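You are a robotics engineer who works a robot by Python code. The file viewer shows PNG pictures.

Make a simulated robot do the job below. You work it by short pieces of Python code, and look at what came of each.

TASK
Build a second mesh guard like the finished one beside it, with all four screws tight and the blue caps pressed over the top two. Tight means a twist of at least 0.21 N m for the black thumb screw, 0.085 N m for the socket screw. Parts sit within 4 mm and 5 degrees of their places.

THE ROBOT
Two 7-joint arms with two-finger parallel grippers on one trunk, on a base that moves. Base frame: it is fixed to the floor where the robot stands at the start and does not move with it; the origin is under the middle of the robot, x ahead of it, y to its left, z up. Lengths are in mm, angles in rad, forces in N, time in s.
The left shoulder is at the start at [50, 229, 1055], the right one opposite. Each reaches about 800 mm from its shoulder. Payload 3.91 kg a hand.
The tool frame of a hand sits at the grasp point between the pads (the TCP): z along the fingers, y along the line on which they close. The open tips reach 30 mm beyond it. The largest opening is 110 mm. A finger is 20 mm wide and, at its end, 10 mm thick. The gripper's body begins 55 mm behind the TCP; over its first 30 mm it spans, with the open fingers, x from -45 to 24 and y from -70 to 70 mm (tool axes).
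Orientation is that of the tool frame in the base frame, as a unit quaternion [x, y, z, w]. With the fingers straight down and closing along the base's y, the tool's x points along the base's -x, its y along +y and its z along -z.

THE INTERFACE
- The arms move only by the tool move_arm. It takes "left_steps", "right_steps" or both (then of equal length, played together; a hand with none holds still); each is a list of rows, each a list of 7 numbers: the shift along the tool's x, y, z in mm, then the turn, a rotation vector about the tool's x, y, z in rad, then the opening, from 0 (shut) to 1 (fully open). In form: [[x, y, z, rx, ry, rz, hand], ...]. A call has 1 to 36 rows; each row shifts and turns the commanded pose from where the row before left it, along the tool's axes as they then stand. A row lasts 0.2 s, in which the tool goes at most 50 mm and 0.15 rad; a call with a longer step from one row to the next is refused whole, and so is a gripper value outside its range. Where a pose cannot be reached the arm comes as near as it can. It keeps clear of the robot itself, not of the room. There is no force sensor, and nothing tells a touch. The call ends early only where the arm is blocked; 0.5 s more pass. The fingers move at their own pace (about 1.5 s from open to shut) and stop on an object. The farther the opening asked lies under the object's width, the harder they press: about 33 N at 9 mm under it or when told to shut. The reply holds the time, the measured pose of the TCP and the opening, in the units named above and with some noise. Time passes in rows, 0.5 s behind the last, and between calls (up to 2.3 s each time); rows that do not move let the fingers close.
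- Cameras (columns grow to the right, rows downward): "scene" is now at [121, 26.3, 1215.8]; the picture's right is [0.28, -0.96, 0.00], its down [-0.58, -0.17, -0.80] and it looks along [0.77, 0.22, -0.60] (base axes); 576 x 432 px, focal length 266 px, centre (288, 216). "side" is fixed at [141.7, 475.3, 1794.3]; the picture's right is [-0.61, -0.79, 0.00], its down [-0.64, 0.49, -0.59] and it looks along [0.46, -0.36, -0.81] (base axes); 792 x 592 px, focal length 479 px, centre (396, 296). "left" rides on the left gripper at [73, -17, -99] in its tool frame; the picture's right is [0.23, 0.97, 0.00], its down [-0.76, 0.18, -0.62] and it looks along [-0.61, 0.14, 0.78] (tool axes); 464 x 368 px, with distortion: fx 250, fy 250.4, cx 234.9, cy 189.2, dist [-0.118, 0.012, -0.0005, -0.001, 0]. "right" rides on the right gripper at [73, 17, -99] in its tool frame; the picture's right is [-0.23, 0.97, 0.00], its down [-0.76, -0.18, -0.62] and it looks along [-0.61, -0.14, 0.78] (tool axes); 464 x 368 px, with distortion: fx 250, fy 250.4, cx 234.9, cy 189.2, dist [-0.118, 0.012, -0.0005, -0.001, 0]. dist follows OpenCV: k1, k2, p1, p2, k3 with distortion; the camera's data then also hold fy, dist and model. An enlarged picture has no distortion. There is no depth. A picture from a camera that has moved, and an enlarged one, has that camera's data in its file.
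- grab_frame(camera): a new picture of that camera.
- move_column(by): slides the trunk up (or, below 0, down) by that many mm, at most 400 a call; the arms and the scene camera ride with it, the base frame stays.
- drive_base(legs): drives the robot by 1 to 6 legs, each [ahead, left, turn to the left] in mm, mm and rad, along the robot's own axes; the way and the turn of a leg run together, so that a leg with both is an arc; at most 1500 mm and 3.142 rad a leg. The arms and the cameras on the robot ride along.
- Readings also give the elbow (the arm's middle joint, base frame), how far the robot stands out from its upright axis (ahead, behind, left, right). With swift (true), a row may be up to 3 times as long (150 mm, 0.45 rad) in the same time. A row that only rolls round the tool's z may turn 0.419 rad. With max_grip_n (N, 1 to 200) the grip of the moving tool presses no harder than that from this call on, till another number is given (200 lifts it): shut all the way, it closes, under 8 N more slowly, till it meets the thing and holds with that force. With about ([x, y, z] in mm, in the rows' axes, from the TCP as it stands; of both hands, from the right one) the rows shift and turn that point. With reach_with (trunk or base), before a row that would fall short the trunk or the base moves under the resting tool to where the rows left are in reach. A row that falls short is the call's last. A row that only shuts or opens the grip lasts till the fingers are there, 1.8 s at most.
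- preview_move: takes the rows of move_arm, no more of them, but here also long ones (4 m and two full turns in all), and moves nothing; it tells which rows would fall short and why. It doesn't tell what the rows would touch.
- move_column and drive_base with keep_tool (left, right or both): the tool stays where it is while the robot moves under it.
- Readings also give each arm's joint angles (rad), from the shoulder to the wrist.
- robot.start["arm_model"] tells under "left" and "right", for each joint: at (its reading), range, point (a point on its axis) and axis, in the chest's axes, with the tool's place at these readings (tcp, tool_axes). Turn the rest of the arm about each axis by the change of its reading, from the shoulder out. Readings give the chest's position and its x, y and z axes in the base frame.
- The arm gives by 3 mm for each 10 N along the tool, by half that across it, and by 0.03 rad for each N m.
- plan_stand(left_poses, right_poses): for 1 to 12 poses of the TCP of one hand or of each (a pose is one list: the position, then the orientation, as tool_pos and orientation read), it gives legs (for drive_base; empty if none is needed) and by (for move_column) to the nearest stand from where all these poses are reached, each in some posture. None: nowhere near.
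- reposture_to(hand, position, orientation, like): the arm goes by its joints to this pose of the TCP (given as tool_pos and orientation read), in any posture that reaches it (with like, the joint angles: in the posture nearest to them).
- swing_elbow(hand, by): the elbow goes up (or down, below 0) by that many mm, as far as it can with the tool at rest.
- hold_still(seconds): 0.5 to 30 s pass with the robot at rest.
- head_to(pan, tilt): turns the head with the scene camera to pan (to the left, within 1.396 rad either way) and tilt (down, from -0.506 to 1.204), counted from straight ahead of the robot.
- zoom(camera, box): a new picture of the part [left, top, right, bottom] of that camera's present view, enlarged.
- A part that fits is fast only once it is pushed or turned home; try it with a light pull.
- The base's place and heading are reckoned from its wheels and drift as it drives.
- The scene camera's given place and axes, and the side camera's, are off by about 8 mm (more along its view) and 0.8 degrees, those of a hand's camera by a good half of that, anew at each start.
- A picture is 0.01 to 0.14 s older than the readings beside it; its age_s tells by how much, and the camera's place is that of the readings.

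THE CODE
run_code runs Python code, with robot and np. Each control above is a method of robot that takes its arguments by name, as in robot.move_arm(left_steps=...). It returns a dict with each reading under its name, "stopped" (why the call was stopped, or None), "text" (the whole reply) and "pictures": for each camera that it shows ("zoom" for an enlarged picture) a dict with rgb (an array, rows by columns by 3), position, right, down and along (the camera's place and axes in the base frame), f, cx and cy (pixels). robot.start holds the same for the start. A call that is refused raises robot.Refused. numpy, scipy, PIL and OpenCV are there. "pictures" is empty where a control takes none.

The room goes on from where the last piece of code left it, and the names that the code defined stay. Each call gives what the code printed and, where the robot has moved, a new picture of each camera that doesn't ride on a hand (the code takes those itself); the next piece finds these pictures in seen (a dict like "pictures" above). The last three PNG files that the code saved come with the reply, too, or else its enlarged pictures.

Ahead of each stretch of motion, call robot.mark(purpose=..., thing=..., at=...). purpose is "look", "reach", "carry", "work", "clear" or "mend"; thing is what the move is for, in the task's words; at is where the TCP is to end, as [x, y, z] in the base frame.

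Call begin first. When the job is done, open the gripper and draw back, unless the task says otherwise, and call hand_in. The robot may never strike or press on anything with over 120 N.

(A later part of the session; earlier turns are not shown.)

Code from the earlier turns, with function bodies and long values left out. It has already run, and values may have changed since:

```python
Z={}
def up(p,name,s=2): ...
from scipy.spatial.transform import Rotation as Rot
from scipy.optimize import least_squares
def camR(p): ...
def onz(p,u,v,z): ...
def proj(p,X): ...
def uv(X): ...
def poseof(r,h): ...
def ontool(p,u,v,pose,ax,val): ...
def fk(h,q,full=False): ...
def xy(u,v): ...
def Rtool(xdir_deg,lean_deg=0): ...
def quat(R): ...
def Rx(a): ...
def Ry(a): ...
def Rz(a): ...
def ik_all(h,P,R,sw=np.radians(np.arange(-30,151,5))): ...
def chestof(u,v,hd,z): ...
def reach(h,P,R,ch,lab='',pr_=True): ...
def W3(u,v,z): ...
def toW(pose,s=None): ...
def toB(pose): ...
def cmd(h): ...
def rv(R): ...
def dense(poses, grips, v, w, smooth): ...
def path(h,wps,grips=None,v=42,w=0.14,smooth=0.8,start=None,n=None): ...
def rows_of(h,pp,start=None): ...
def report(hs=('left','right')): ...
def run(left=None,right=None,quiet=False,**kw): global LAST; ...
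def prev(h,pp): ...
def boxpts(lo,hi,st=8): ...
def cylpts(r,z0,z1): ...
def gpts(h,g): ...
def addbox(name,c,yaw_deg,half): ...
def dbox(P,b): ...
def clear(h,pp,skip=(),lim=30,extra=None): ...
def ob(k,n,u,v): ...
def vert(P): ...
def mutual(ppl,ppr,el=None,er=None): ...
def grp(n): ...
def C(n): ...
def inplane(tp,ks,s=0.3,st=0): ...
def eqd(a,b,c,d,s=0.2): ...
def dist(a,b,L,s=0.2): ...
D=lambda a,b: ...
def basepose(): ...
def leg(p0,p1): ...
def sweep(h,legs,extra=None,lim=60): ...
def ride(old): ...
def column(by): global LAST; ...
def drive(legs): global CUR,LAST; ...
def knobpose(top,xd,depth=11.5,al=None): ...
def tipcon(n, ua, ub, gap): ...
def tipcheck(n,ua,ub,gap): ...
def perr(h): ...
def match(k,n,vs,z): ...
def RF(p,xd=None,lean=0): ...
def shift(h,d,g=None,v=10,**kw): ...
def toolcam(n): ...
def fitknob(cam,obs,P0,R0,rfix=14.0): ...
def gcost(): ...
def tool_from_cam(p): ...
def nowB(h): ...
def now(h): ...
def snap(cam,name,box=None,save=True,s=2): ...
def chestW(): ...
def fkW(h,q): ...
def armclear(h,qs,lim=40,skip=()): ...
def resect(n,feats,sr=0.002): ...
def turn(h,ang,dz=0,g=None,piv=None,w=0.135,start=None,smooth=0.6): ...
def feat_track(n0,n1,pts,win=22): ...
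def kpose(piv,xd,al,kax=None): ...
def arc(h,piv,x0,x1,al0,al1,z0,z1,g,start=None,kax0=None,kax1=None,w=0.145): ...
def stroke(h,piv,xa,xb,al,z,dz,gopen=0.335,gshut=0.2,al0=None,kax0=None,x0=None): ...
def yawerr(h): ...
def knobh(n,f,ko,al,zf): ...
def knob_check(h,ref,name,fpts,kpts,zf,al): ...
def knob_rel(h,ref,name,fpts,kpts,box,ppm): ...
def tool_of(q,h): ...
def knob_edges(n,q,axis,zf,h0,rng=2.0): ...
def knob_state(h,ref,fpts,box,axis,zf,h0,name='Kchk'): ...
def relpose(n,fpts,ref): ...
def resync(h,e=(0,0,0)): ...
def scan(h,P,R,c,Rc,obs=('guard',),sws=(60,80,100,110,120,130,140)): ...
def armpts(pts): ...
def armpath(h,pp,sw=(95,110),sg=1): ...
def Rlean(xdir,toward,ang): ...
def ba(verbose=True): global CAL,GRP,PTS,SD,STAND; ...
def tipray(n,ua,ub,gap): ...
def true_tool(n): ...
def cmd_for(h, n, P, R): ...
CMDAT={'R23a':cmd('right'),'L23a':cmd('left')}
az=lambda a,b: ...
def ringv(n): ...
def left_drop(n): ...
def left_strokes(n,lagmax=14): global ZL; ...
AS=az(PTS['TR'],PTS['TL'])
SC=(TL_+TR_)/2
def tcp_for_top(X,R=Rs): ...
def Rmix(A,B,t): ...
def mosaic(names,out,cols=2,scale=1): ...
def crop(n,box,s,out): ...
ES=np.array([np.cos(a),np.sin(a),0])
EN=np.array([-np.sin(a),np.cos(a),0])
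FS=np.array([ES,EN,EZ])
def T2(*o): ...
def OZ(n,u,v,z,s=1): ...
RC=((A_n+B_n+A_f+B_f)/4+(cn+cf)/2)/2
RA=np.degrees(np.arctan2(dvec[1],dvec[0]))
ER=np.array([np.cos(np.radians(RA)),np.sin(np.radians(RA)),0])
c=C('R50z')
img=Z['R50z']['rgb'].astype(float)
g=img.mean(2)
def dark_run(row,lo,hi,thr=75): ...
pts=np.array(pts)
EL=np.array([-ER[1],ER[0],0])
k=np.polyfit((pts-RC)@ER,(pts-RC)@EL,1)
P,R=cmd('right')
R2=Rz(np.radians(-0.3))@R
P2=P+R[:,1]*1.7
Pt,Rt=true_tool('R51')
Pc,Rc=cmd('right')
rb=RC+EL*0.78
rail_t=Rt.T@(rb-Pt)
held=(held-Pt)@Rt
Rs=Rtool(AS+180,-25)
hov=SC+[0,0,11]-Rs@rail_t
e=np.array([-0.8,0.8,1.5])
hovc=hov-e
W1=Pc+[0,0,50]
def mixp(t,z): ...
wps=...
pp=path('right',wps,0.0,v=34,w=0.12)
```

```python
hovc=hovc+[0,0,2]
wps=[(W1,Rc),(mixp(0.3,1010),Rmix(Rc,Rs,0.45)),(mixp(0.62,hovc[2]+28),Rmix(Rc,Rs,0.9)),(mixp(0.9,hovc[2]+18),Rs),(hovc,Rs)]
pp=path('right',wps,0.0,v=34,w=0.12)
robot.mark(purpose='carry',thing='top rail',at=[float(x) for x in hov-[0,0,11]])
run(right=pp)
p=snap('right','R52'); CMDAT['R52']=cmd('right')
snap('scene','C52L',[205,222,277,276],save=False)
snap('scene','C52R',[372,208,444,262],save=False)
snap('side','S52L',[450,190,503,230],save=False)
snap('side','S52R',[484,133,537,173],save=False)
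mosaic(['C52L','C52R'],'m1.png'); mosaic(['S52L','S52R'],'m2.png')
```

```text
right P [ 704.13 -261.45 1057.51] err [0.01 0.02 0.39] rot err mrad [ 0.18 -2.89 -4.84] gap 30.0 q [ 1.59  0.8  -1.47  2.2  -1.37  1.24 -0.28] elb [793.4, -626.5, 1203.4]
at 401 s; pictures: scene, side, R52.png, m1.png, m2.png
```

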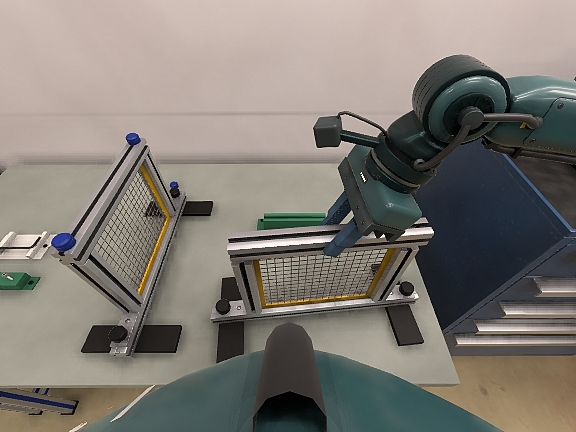

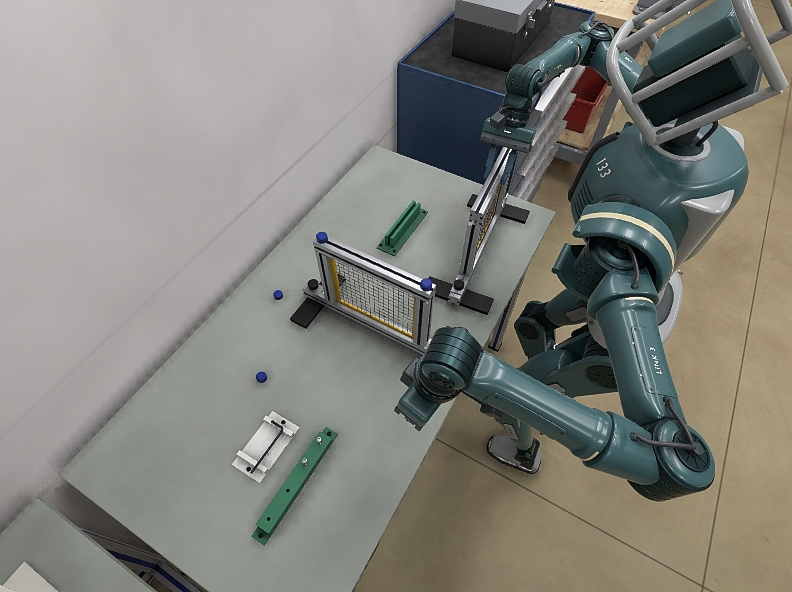

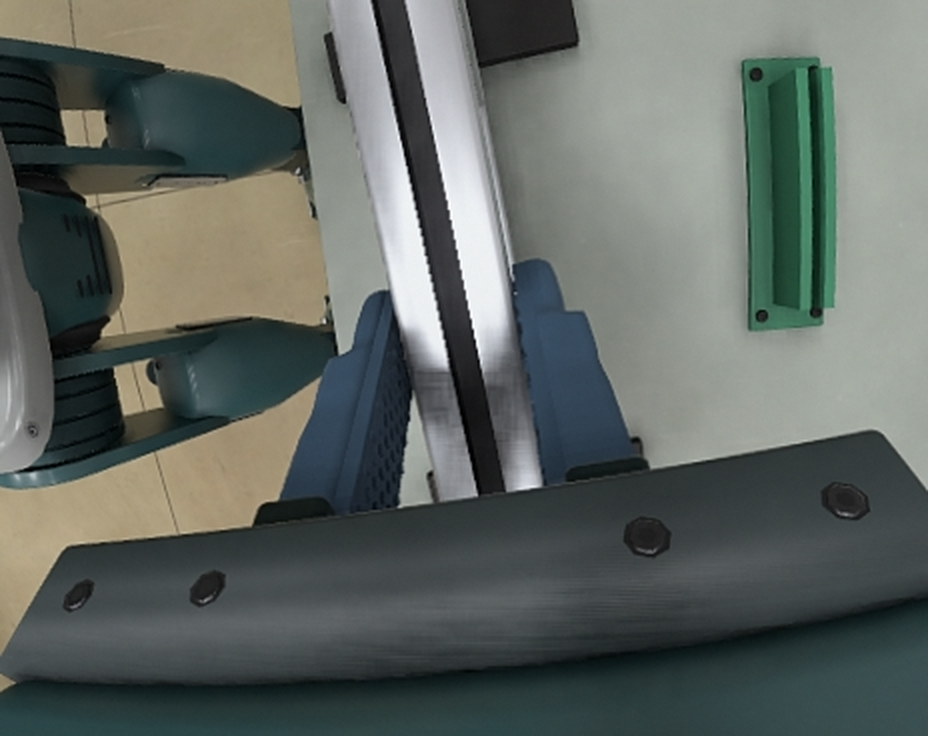

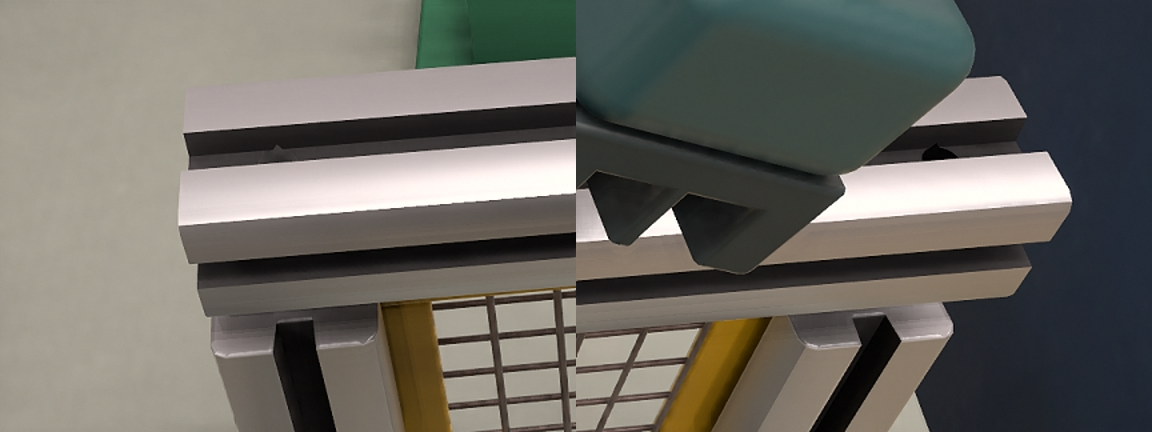

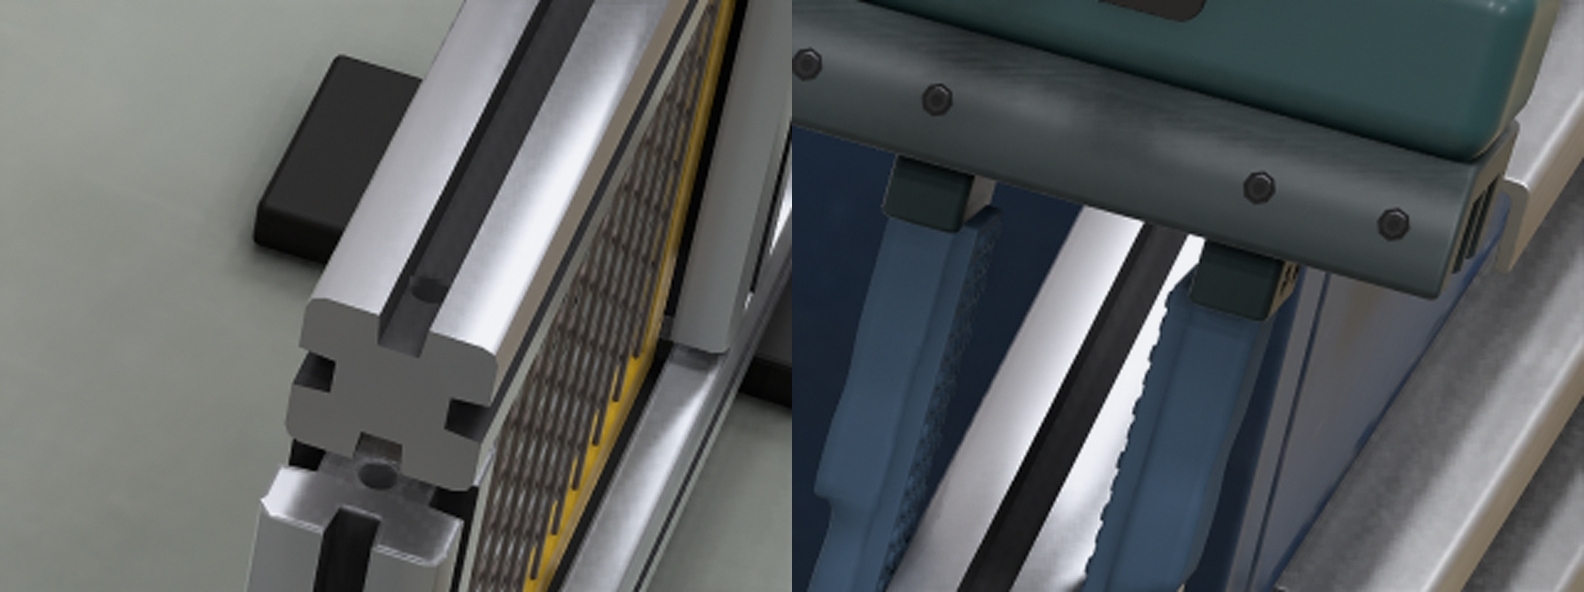

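```python
up(Z['C52L'],'a.png',2); up(Z['C52R'],'b.png',2); crop('S52L',(200,230,600,592),3,'c.png')
```

```text
at 401 s; pictures: a.png, b.png, c.png
```

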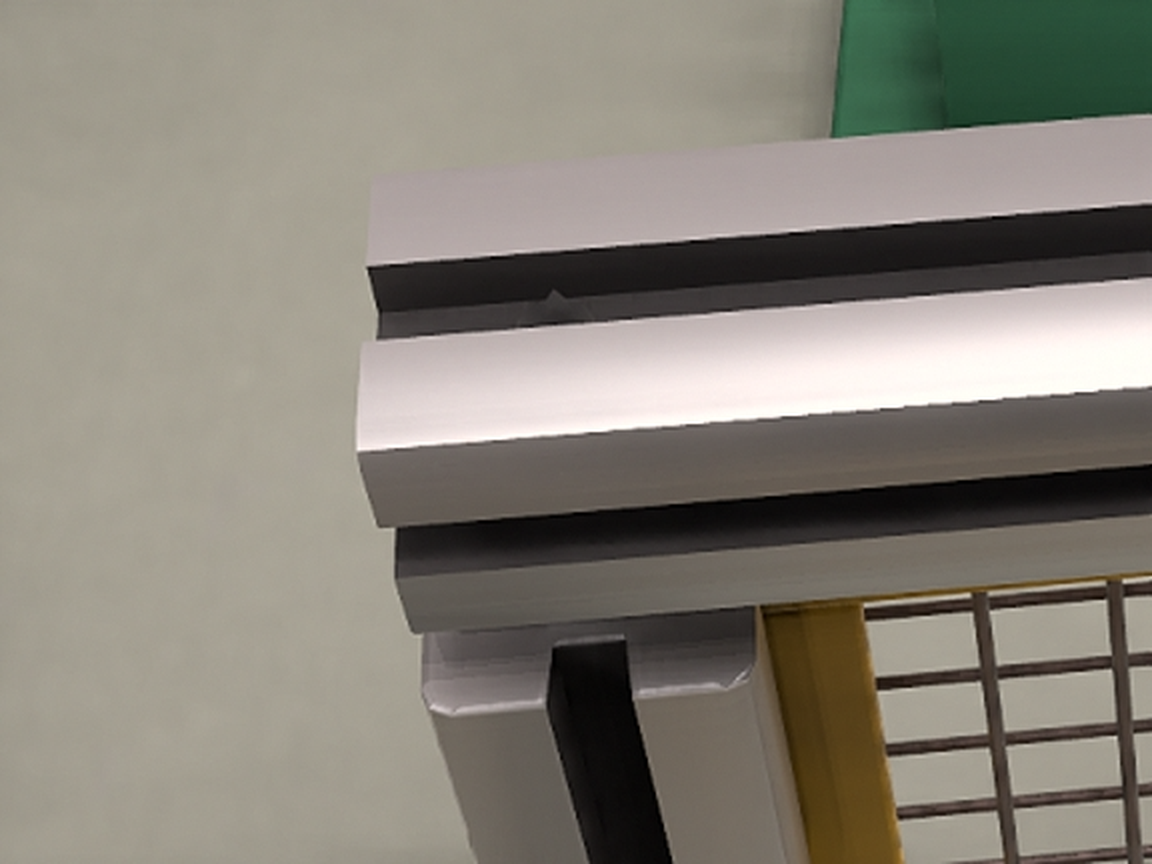

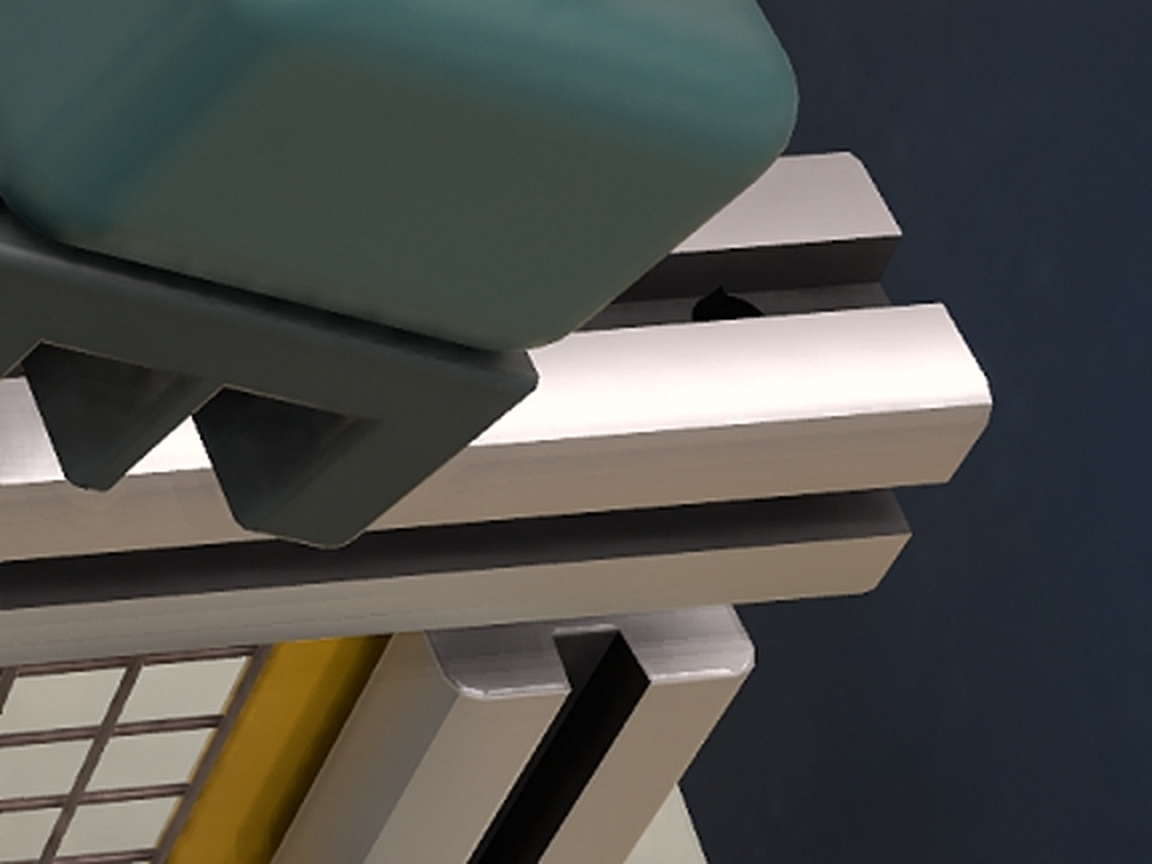

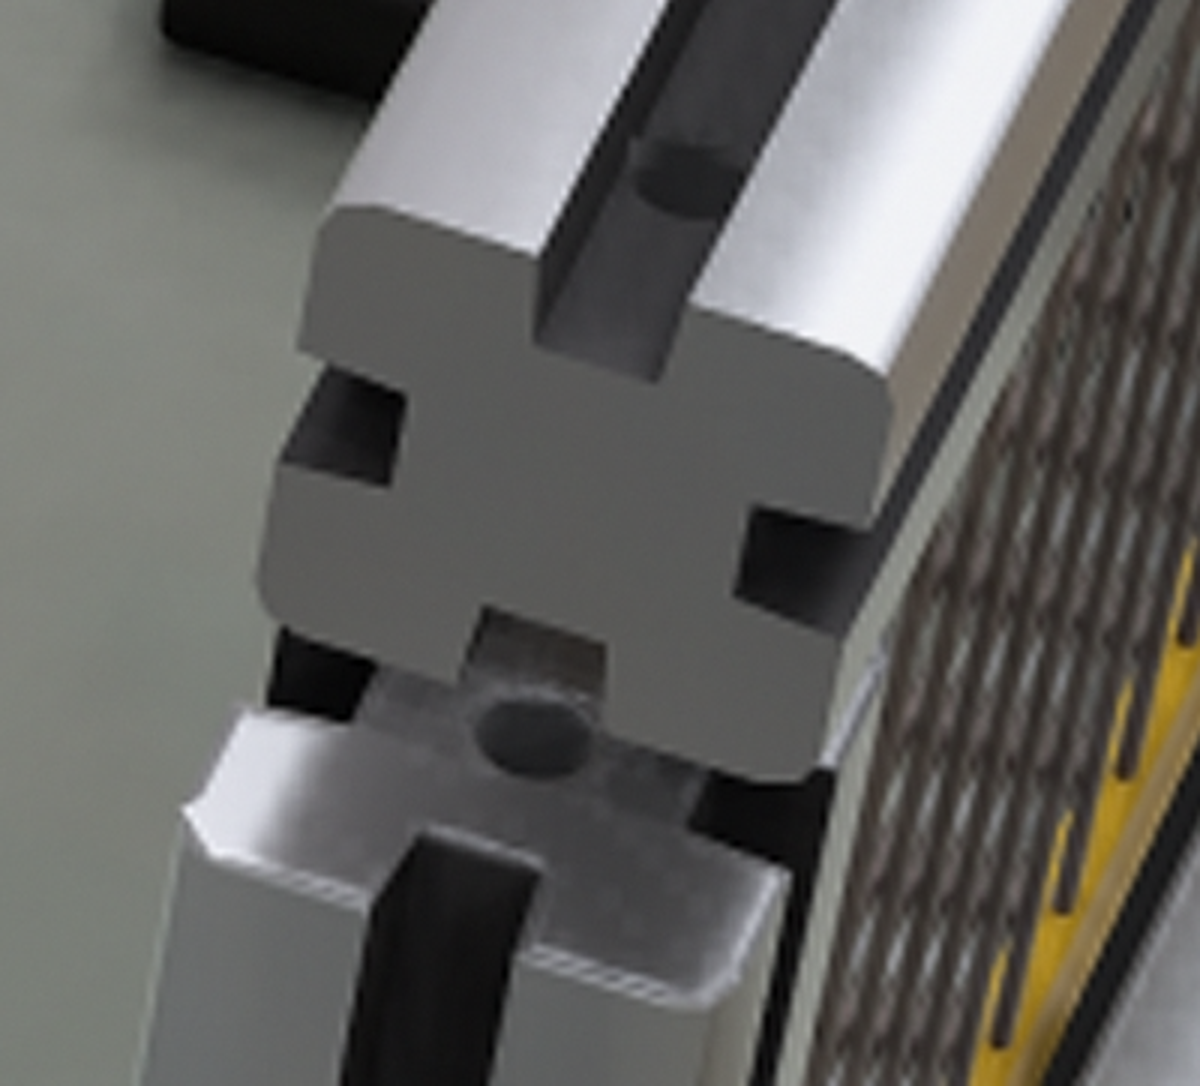

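```python
O_S=np.array([641.1,-142.8,1009.2])
def SW(p): return O_S+np.array(p,float)@FS
def nat(u,v,s=1,ox=0,oy=0): return ((u+0.5)/s-0.5+ox,(v+0.5)/s-0.5+oy)
def fit_rail(data,x0=None,verbose=True,fixL=None):
    """data: {pic:(postfeats,railfeats)}; feats: (model xyz, (u,v)); rail model s=+-1e3 stands for the ends, +-2e3 for the holes"""
    names=list(data)
    def cam(n,d):
        c=dict(C(n)); Rc=camR(c)@Rot.from_rotvec([d[0],d[1],0]).as_matrix(); c.update(right=Rc[:,0],down=Rc[:,1],along=Rc[:,2]); return c
    def rp(x,m):
        m=np.array(m,float)
        if abs(m[0])==1e3: m[0]=np.sign(m[0])*x[6]
        elif abs(m[0])==2e3: m[0]=np.sign(m[0])*x[7]
        return np.array([124.5,0,0])+x[:3]+Rot.from_rotvec(x[3:6]).apply(m)
    def res(x):
        r=[]
        for i,n in enumerate(names):
            c=cam(n,x[8+2*i:10+2*i]); pf,rf=data[n]
            X=[SW(m) for m,_ in pf]+[SW(rp(x,m)) for m,_ in rf]; U=np.array([u for _,u in pf]+[u for _,u in rf])
            dist=np.linalg.norm(np.array(X)-c['position'],axis=1)[:,None]
            r+=list(((proj(c,X)-U)*dist/c['f']/0.2).ravel()); r+=list(x[8+2*i:10+2*i]/0.005)
        r+=[(x[6]-(fixL or 139.5))/(0.1 if fixL else 0.5),(x[7]-124.5)/0.5,x[3]/0.01,x[4]/0.02,x[5]/0.02]
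        return np.array(r)
    x=np.r_[np.zeros(6),139.5,124.5,np.zeros(2*len(names))]
    s=least_squares(res,x); x=s.x
    cov=np.linalg.inv(s.jac.T@s.jac); sd=np.sqrt(np.diag(cov))
    print('centre',np.round(x[:3],2),'rot mrad',np.round(x[3:6]*1e3,1),'halfL %.2f hole %.2f'%(x[6],x[7]),'sd',np.round(sd[:3],2),np.round(sd[3:6]*1e3,1),'rms mm',round(float(np.sqrt(np.mean(s.fun**2))*0.2),2),'max',round(float(np.abs(s.fun).max()*0.2),2))
    print('left hole bottom',np.round(rp(x,[-2e3,0,0]),2),'right',np.round(rp(x,[2e3,0,0])-[249,0,0],2))
    return x
gb,gm=3.3,4.05; rb_,rm=3.3,3.85
def postnear(s0,f,a,b,c,d): return [([s0-gb,-9,-0.2],f(*a)),([s0+gb,-9,-0.2],f(*b)),([s0-gm,-15,-0.2],f(*c)),([s0+gm,-15,-0.2],f(*d))]
f2=lambda u,v:nat(u,v,2); f3=lambda u,v:nat(u,v,3,200,230)
def railend_scene(sg,f,a,b,c,d,e,h=None):
    E=sg*1e3; r=[([E,rm,30],f(*a)),([E,rb_,24],f(*b)),([E,-rm,30],f(*c)),([E,-15,15+rm],f(*d)),([E,-15,15-rm],f(*e))]
    if h: r.append(([sg*2e3,3.4,25],f(*h)))
    return r
E=-1e3
data={'C52L':(postnear(0,f2,(554,643),(626,638),(544,706),(635,698)),railend_scene(-1,f2,(367,267),(379,311),(362,343),(378,527),(396,578),(554,290))),
'C52R':(postnear(249,f2,(554,633),(619,628),(570,691),(651,681)),railend_scene(1,f2,(902,235),(880,283),(945,303),(947,483),(912,534),(721,286))),
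'S52L':([([0,0,0],f3(533,731)),([-9,gb,-0.2],f3(425,833)),([-9,-gb,-0.2],f3(542,866)),([-15,gm,-0.2],f3(368,905)),([-15,-gm,-0.2],f3(525,958))],
 [([E,rm,30],f3(540,256)),([E,-rm,30],f3(690,299)),([E,rb_,24],f3(536,343)),([E,-rb_,24],f3(659,383)),([E,15,15+rm],f3(297,349)),([E,15,15-rm],f3(280,461)),([E,9,15+rb_],f3(406,392)),([E,9,15-rb_],f3(389,487)),
  ([E,-15,15+rm],f3(870,528)),([E,-15,15-rm],f3(838,637)),([E,-9,15+rb_],f3(753,505)),([E,-9,15-rb_],f3(735,595)),([E,rb_,6],f3(485,605)),([E,-rb_,6],f3(606,644)),([-2e3,0,24],f3(688,176))])}
x=fit_rail(data)
```

```text
centre [ 2.31 -2.24 14.22] rot mrad [ 3.4  0.8 -3.6] halfL 139.54 hole 124.76 sd [0.23 0.31 0.4 ] [4.  3.  2.1] rms mm 0.14 max 0.38
left hole bottom [ 2.05 -1.79 14.32] right [ 2.57 -2.69 14.11]
at 401 s; pictures: none, as the robot has not moved
```

```python
P,R=cmd('right')
R2=Rz(0.003)@R; d=-ES*2.3+EN*2.2
run(right=path('right',[(P+d+[0,0,-5],R2),(P+d+[0,0,-12],R2)],0.0,v=5,smooth=0.5))
def railpics(k):
    snap('scene','C%sL'%k,[205,222,277,276],save=False); snap('scene','C%sR'%k,[372,208,444,262],save=False); snap('side','S%sL'%k,[450,195,503,235],save=False)
    up(Z['C%sL'%k],'a.png',2); up(Z['C%sR'%k],'b.png',2); crop('S%sL'%k,(200,200,600,562),3,'c.png')
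railpics('53')
```

```text
right P [ 704.69 -257.54 1046.62] err [-0.29  0.87  1.51] rot err mrad [ 3.1  -2.88  3.46] gap 30.0 q [ 1.57  0.79 -1.48  2.19 -1.4   1.22 -0.29] elb [796.5, -623.8, 1199.2]
at 403 s; pictures: scene, side, a.png, b.png, c.png
```

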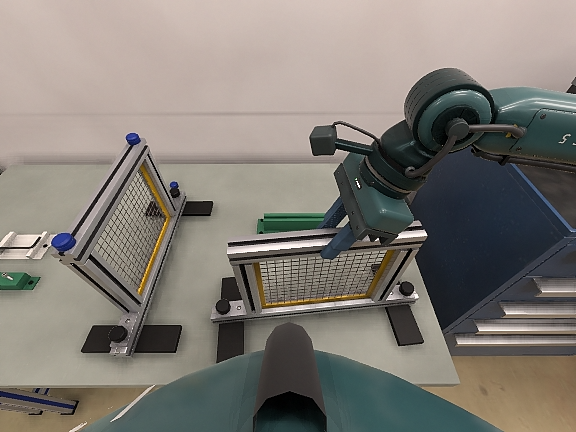

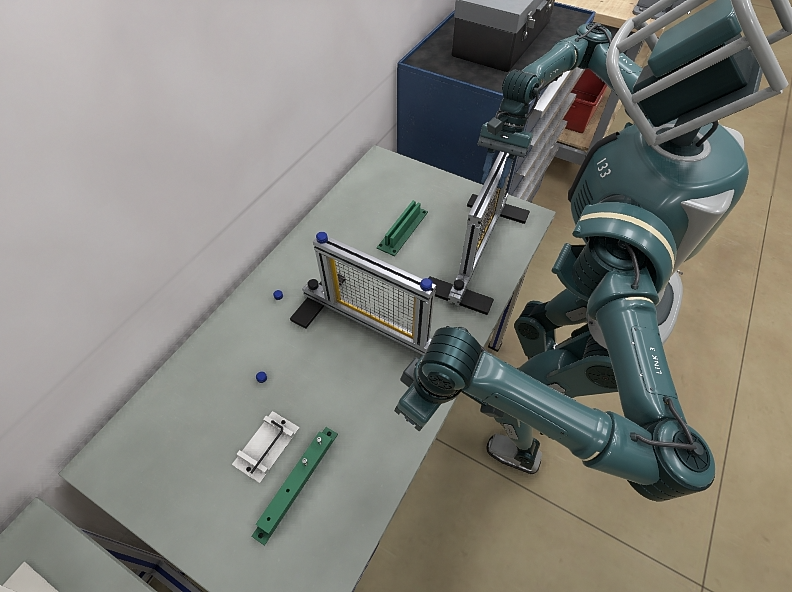

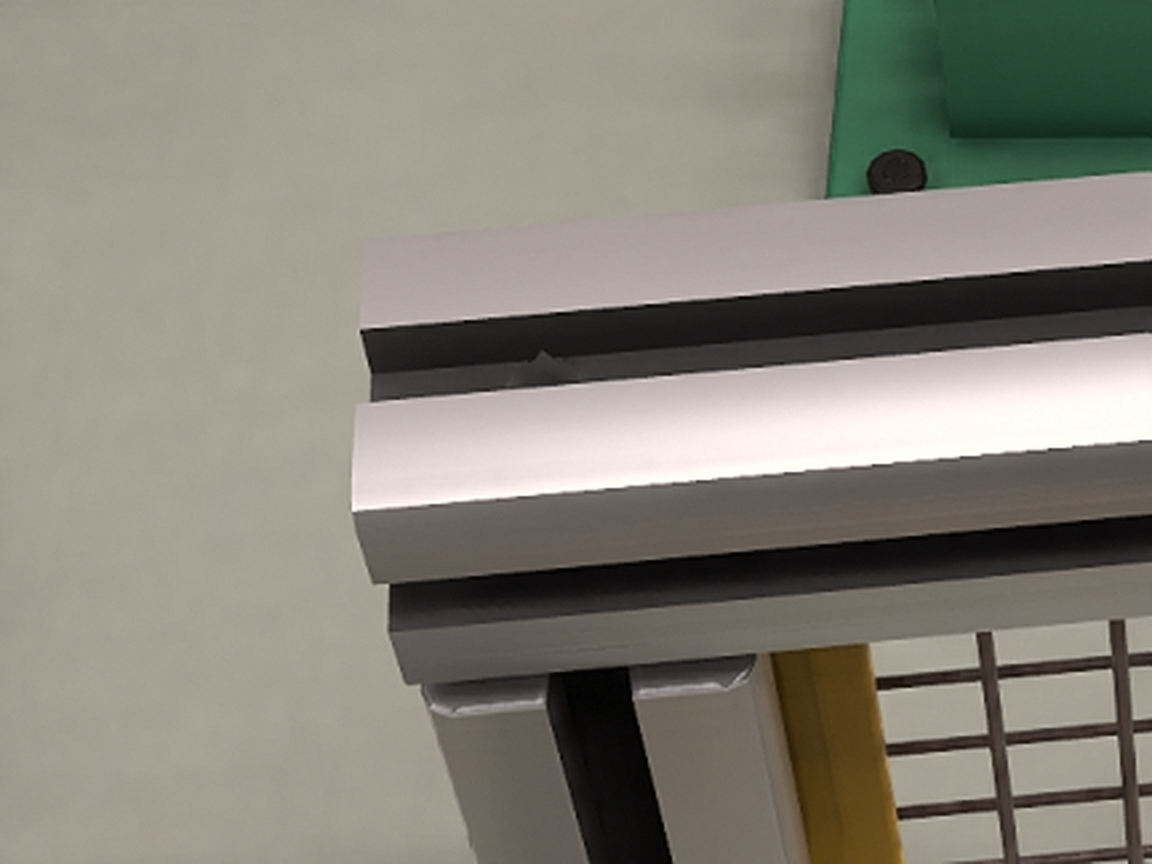

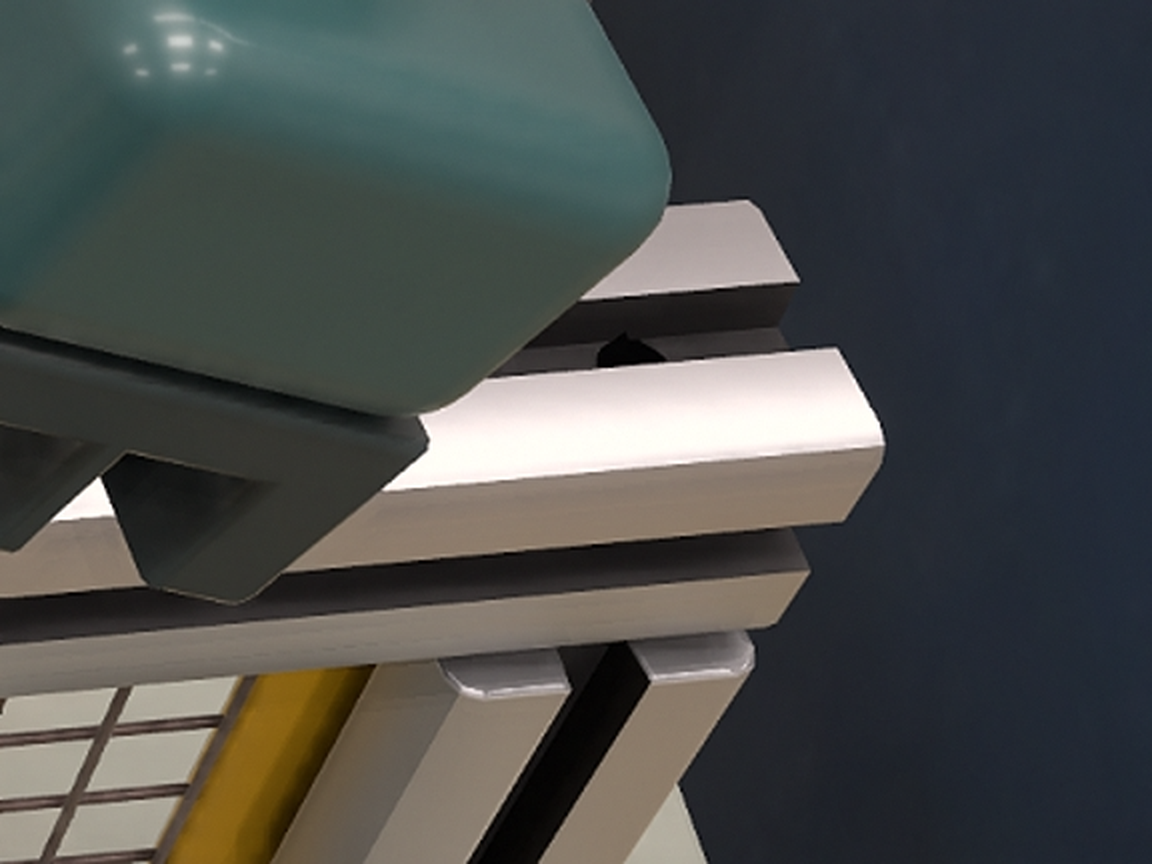

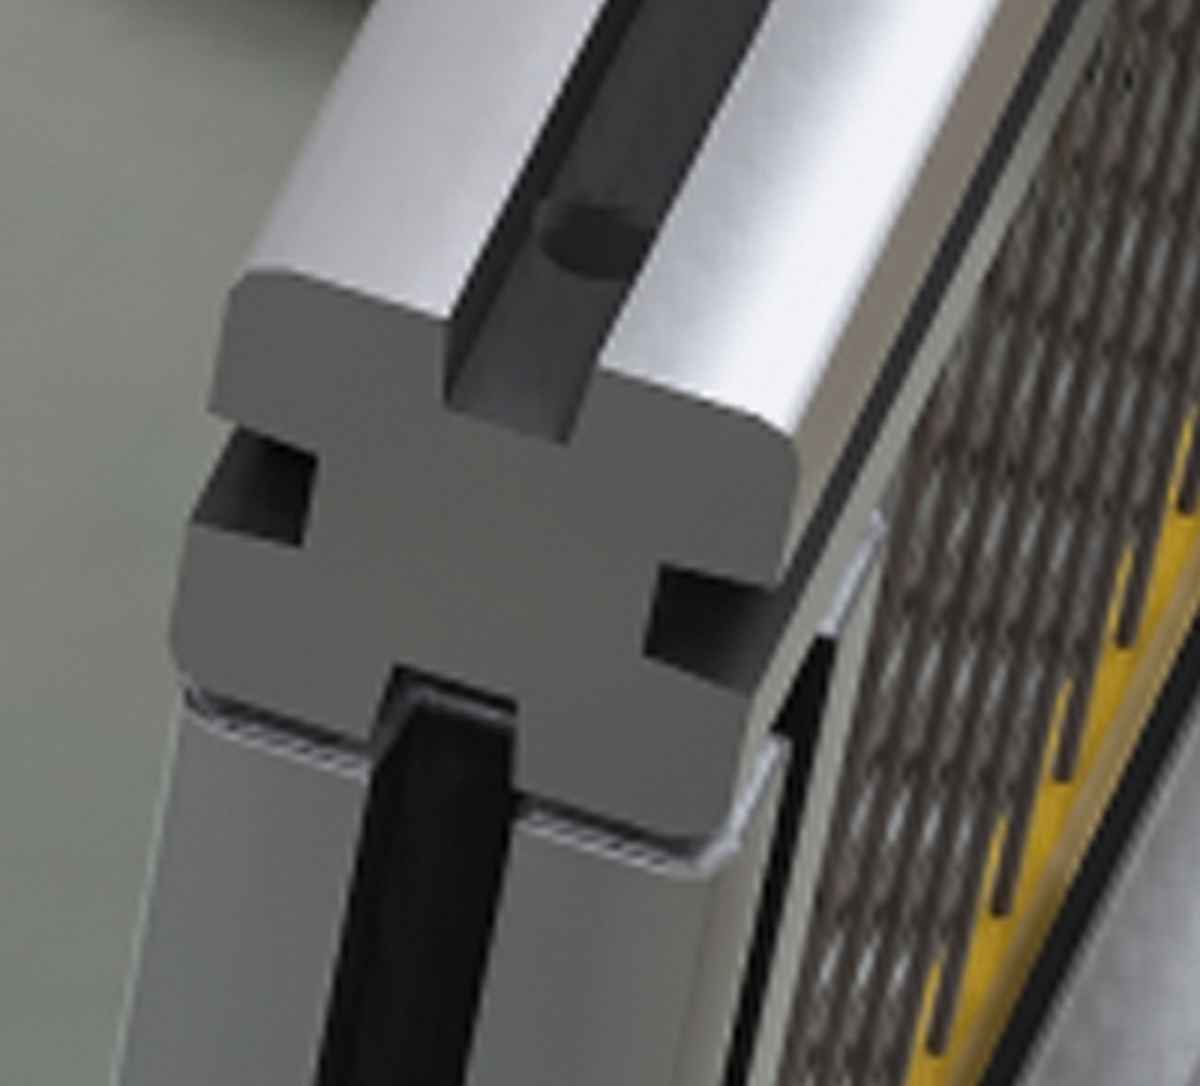

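```python
f3=lambda u,v:nat(u,v,3,200,200)
PL_=postnear(0,f2,(554,643),(626,638),(544,706),(635,698)); PR_=postnear(249,f2,(554,633),(619,628),(570,691),(651,681))
PS_=[([0,0,0],f3(533,599)),([-9,gb,-0.2],f3(425,701)),([-9,-gb,-0.2],f3(542,734)),([-15,gm,-0.2],f3(368,773)),([-15,-gm,-0.2],f3(525,826))]
def railend_side(f,L):
    M=[[E,rm,30],[E,-rm,30],[E,rb_,24],[E,-rb_,24],[E,15,15+rm],[E,15,15-rm],[E,9,15+rb_],[E,9,15-rb_],[E,-15,15+rm],[E,-15,15-rm],[E,-9,15+rb_],[E,-9,15-rb_],[E,rb_,6],[E,-rb_,6],[-2e3,0,24]]
    return [(m,f(*u)) for m,u in zip(M,L) if u]
data={'C53L':(PL_,railend_scene(-1,f2,(360,330),(372,373),(356,405),(372,583),(389,632),(542,350))),
'C53R':(PR_,railend_scene(1,f2,(800,281),(779,327),(840,347),(843,521),(810,571),(625,333))),
'S53L':(PS_,railend_side(f3,[(449,319),(599,362),(446,404),(568,444),(208,410),(191,521),(318,454),(301,547),(780,587),(749,695),(662,564),(644,654),(396,663),(517,700),(597,238)]))}
x=fit_rail(data)
```

```text
centre [-0.37  1.18  2.35] rot mrad [4.  1.4 5.7] halfL 139.62 hole 124.82 sd [0.23 0.31 0.42] [4.1 3.1 2.1] rms mm 0.13 max 0.35
left hole bottom [-0.68  0.46  2.53] right [-0.05  1.89  2.18]
at 403 s; pictures: none, as the robot has not moved
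```

```python
P,R=cmd('right')
R2=Rz(-0.004)@R; d=ES*0.35-EN*1.0
run(right=path('right',[(P+d+[0,0,-1],R2),(P+d+[0,0,-3.2],R2)],0.0,v=1.5,smooth=0.5))
railpics('54')
```

```text
right P [ 703.56 -257.86 1044.41] err [-0.7   1.33  2.49] rot err mrad [ 0.12 -2.41 -1.82] gap 30.0 q [ 1.57  0.8  -1.49  2.2  -1.41  1.22 -0.28] elb [794.2, -625.7, 1195.3]
at 404 s; pictures: scene, side, a.png, b.png, c.png
```

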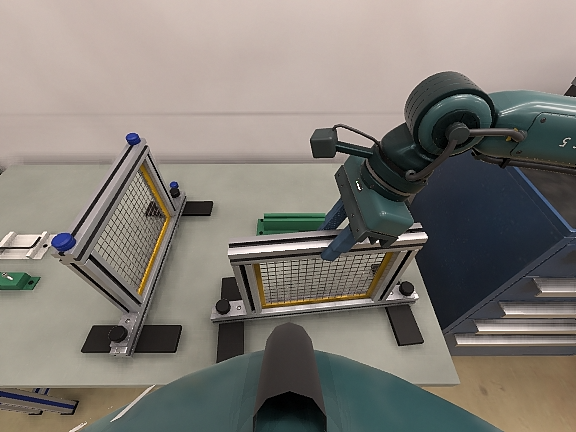

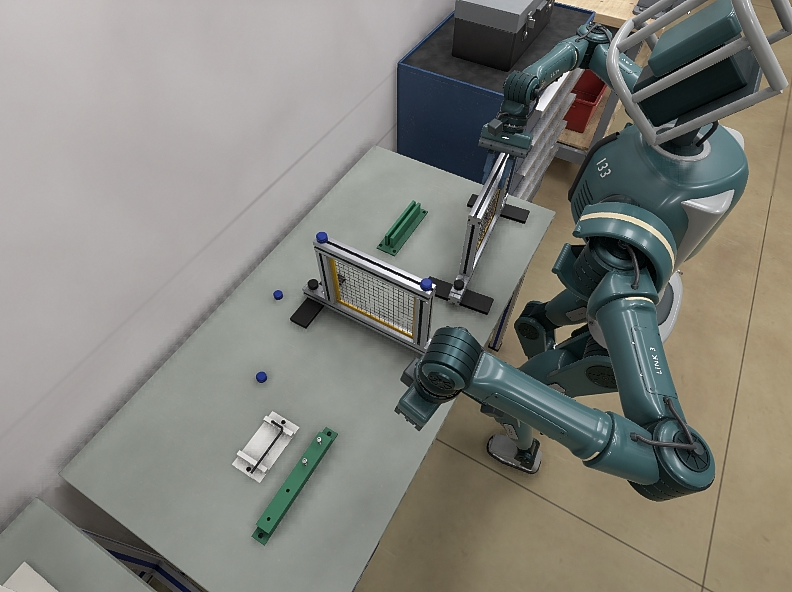

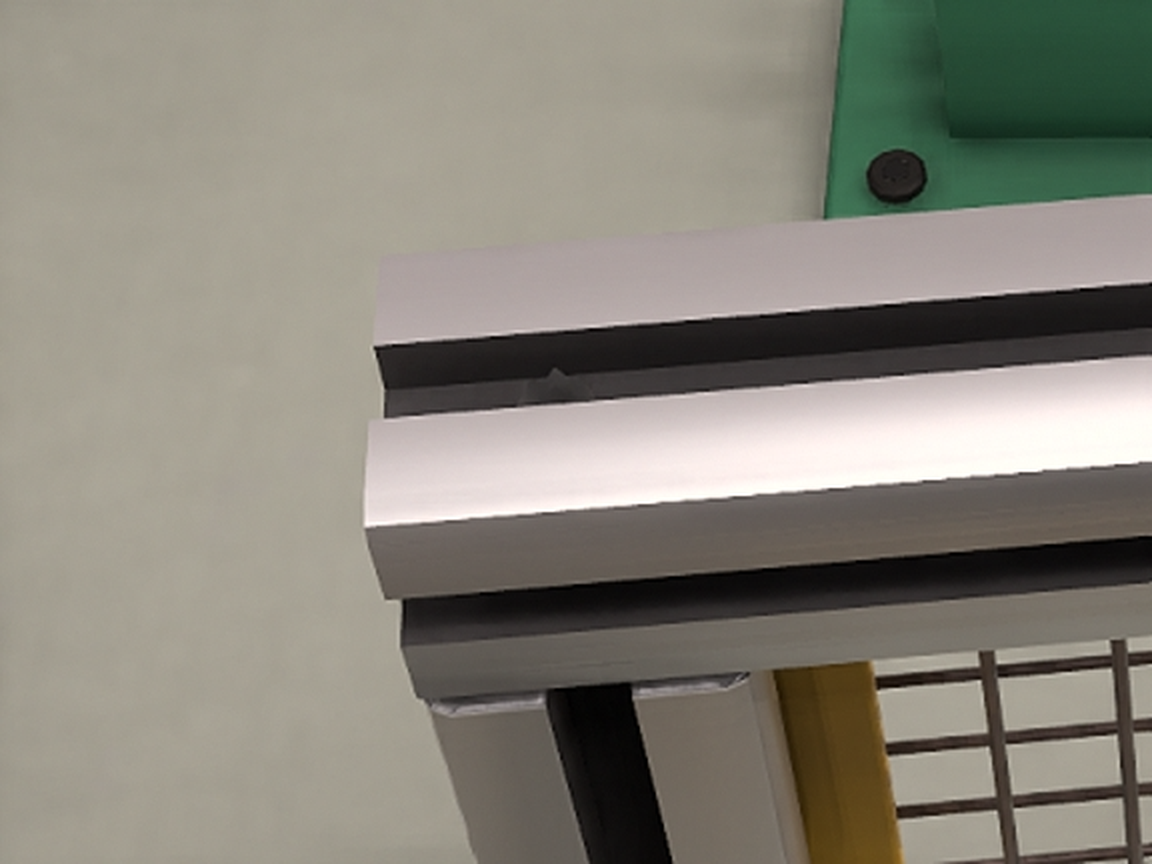

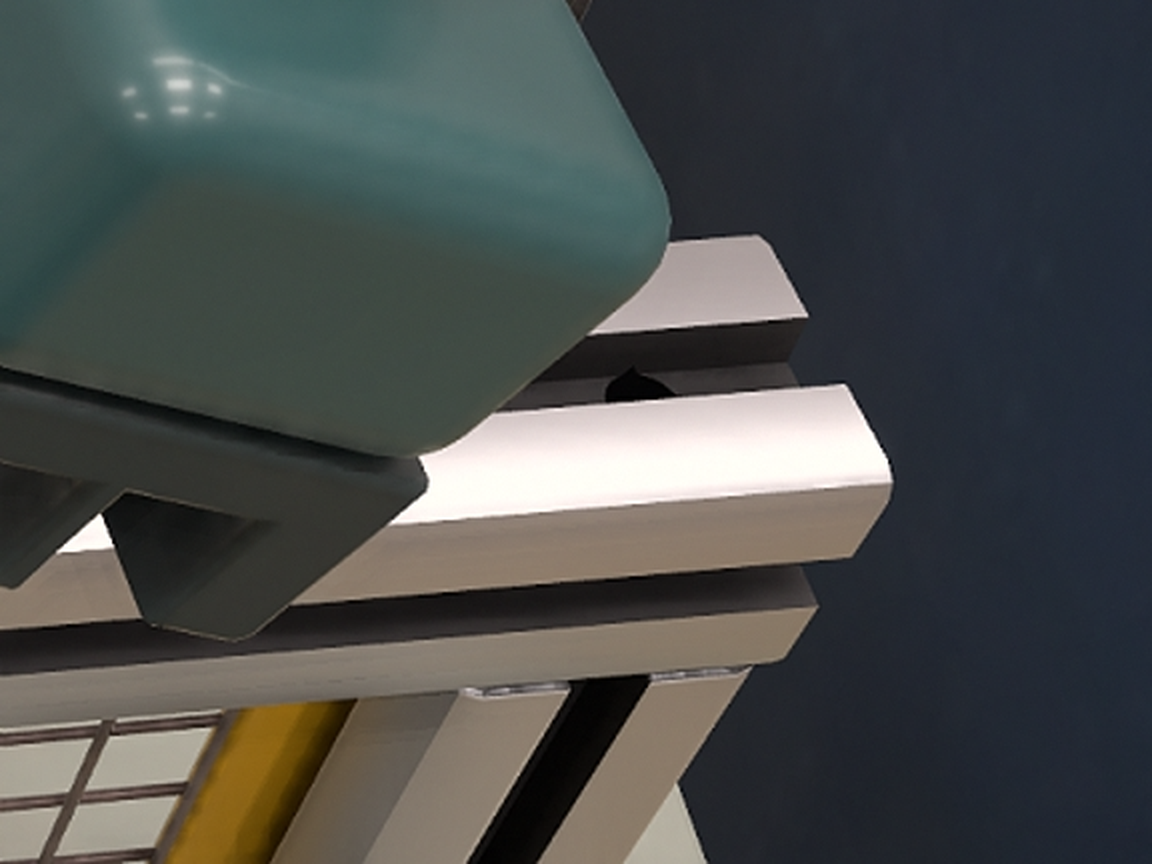

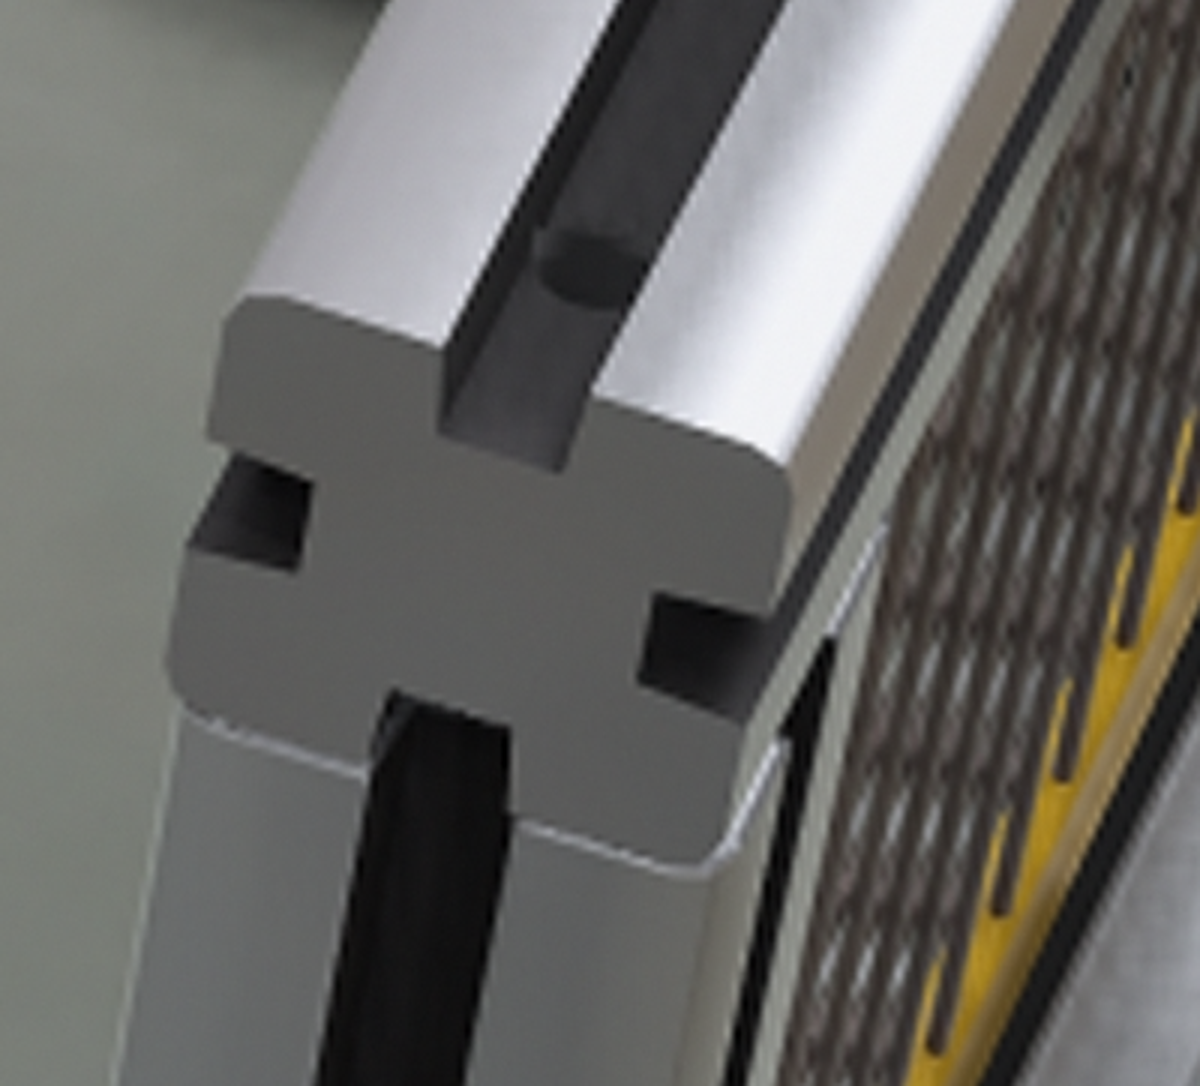

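```python
data={'C54L':(PL_,railend_scene(-1,f2,(373,347),(386,389),(369,421),(385,599),(402,646),(556,368))),
'C54R':(PR_,railend_scene(1,f2,(809,317),(787,363),(848,384),(851,556),(818,606),(632,367))),
'S54L':(PS_,railend_side(f3,[(444,347),(594,391),(440,433),(562,473),(205,437),(187,545),(314,482),(297,574),(774,615),(744,722),(656,591),(638,682),(391,689),(511,727),(594,266)]))}
x=fit_rail(data)
```

```text
centre [ 0.43  0.14 -0.3 ] rot mrad [ 3.3  1.  -2.4] halfL 139.69 hole 124.79 sd [0.23 0.31 0.42] [4.1 3.1 2.1] rms mm 0.13 max 0.34
left hole bottom [ 0.14  0.44 -0.17] right [ 0.73 -0.16 -0.42]
at 404 s; pictures: none, as the robot has not moved
```

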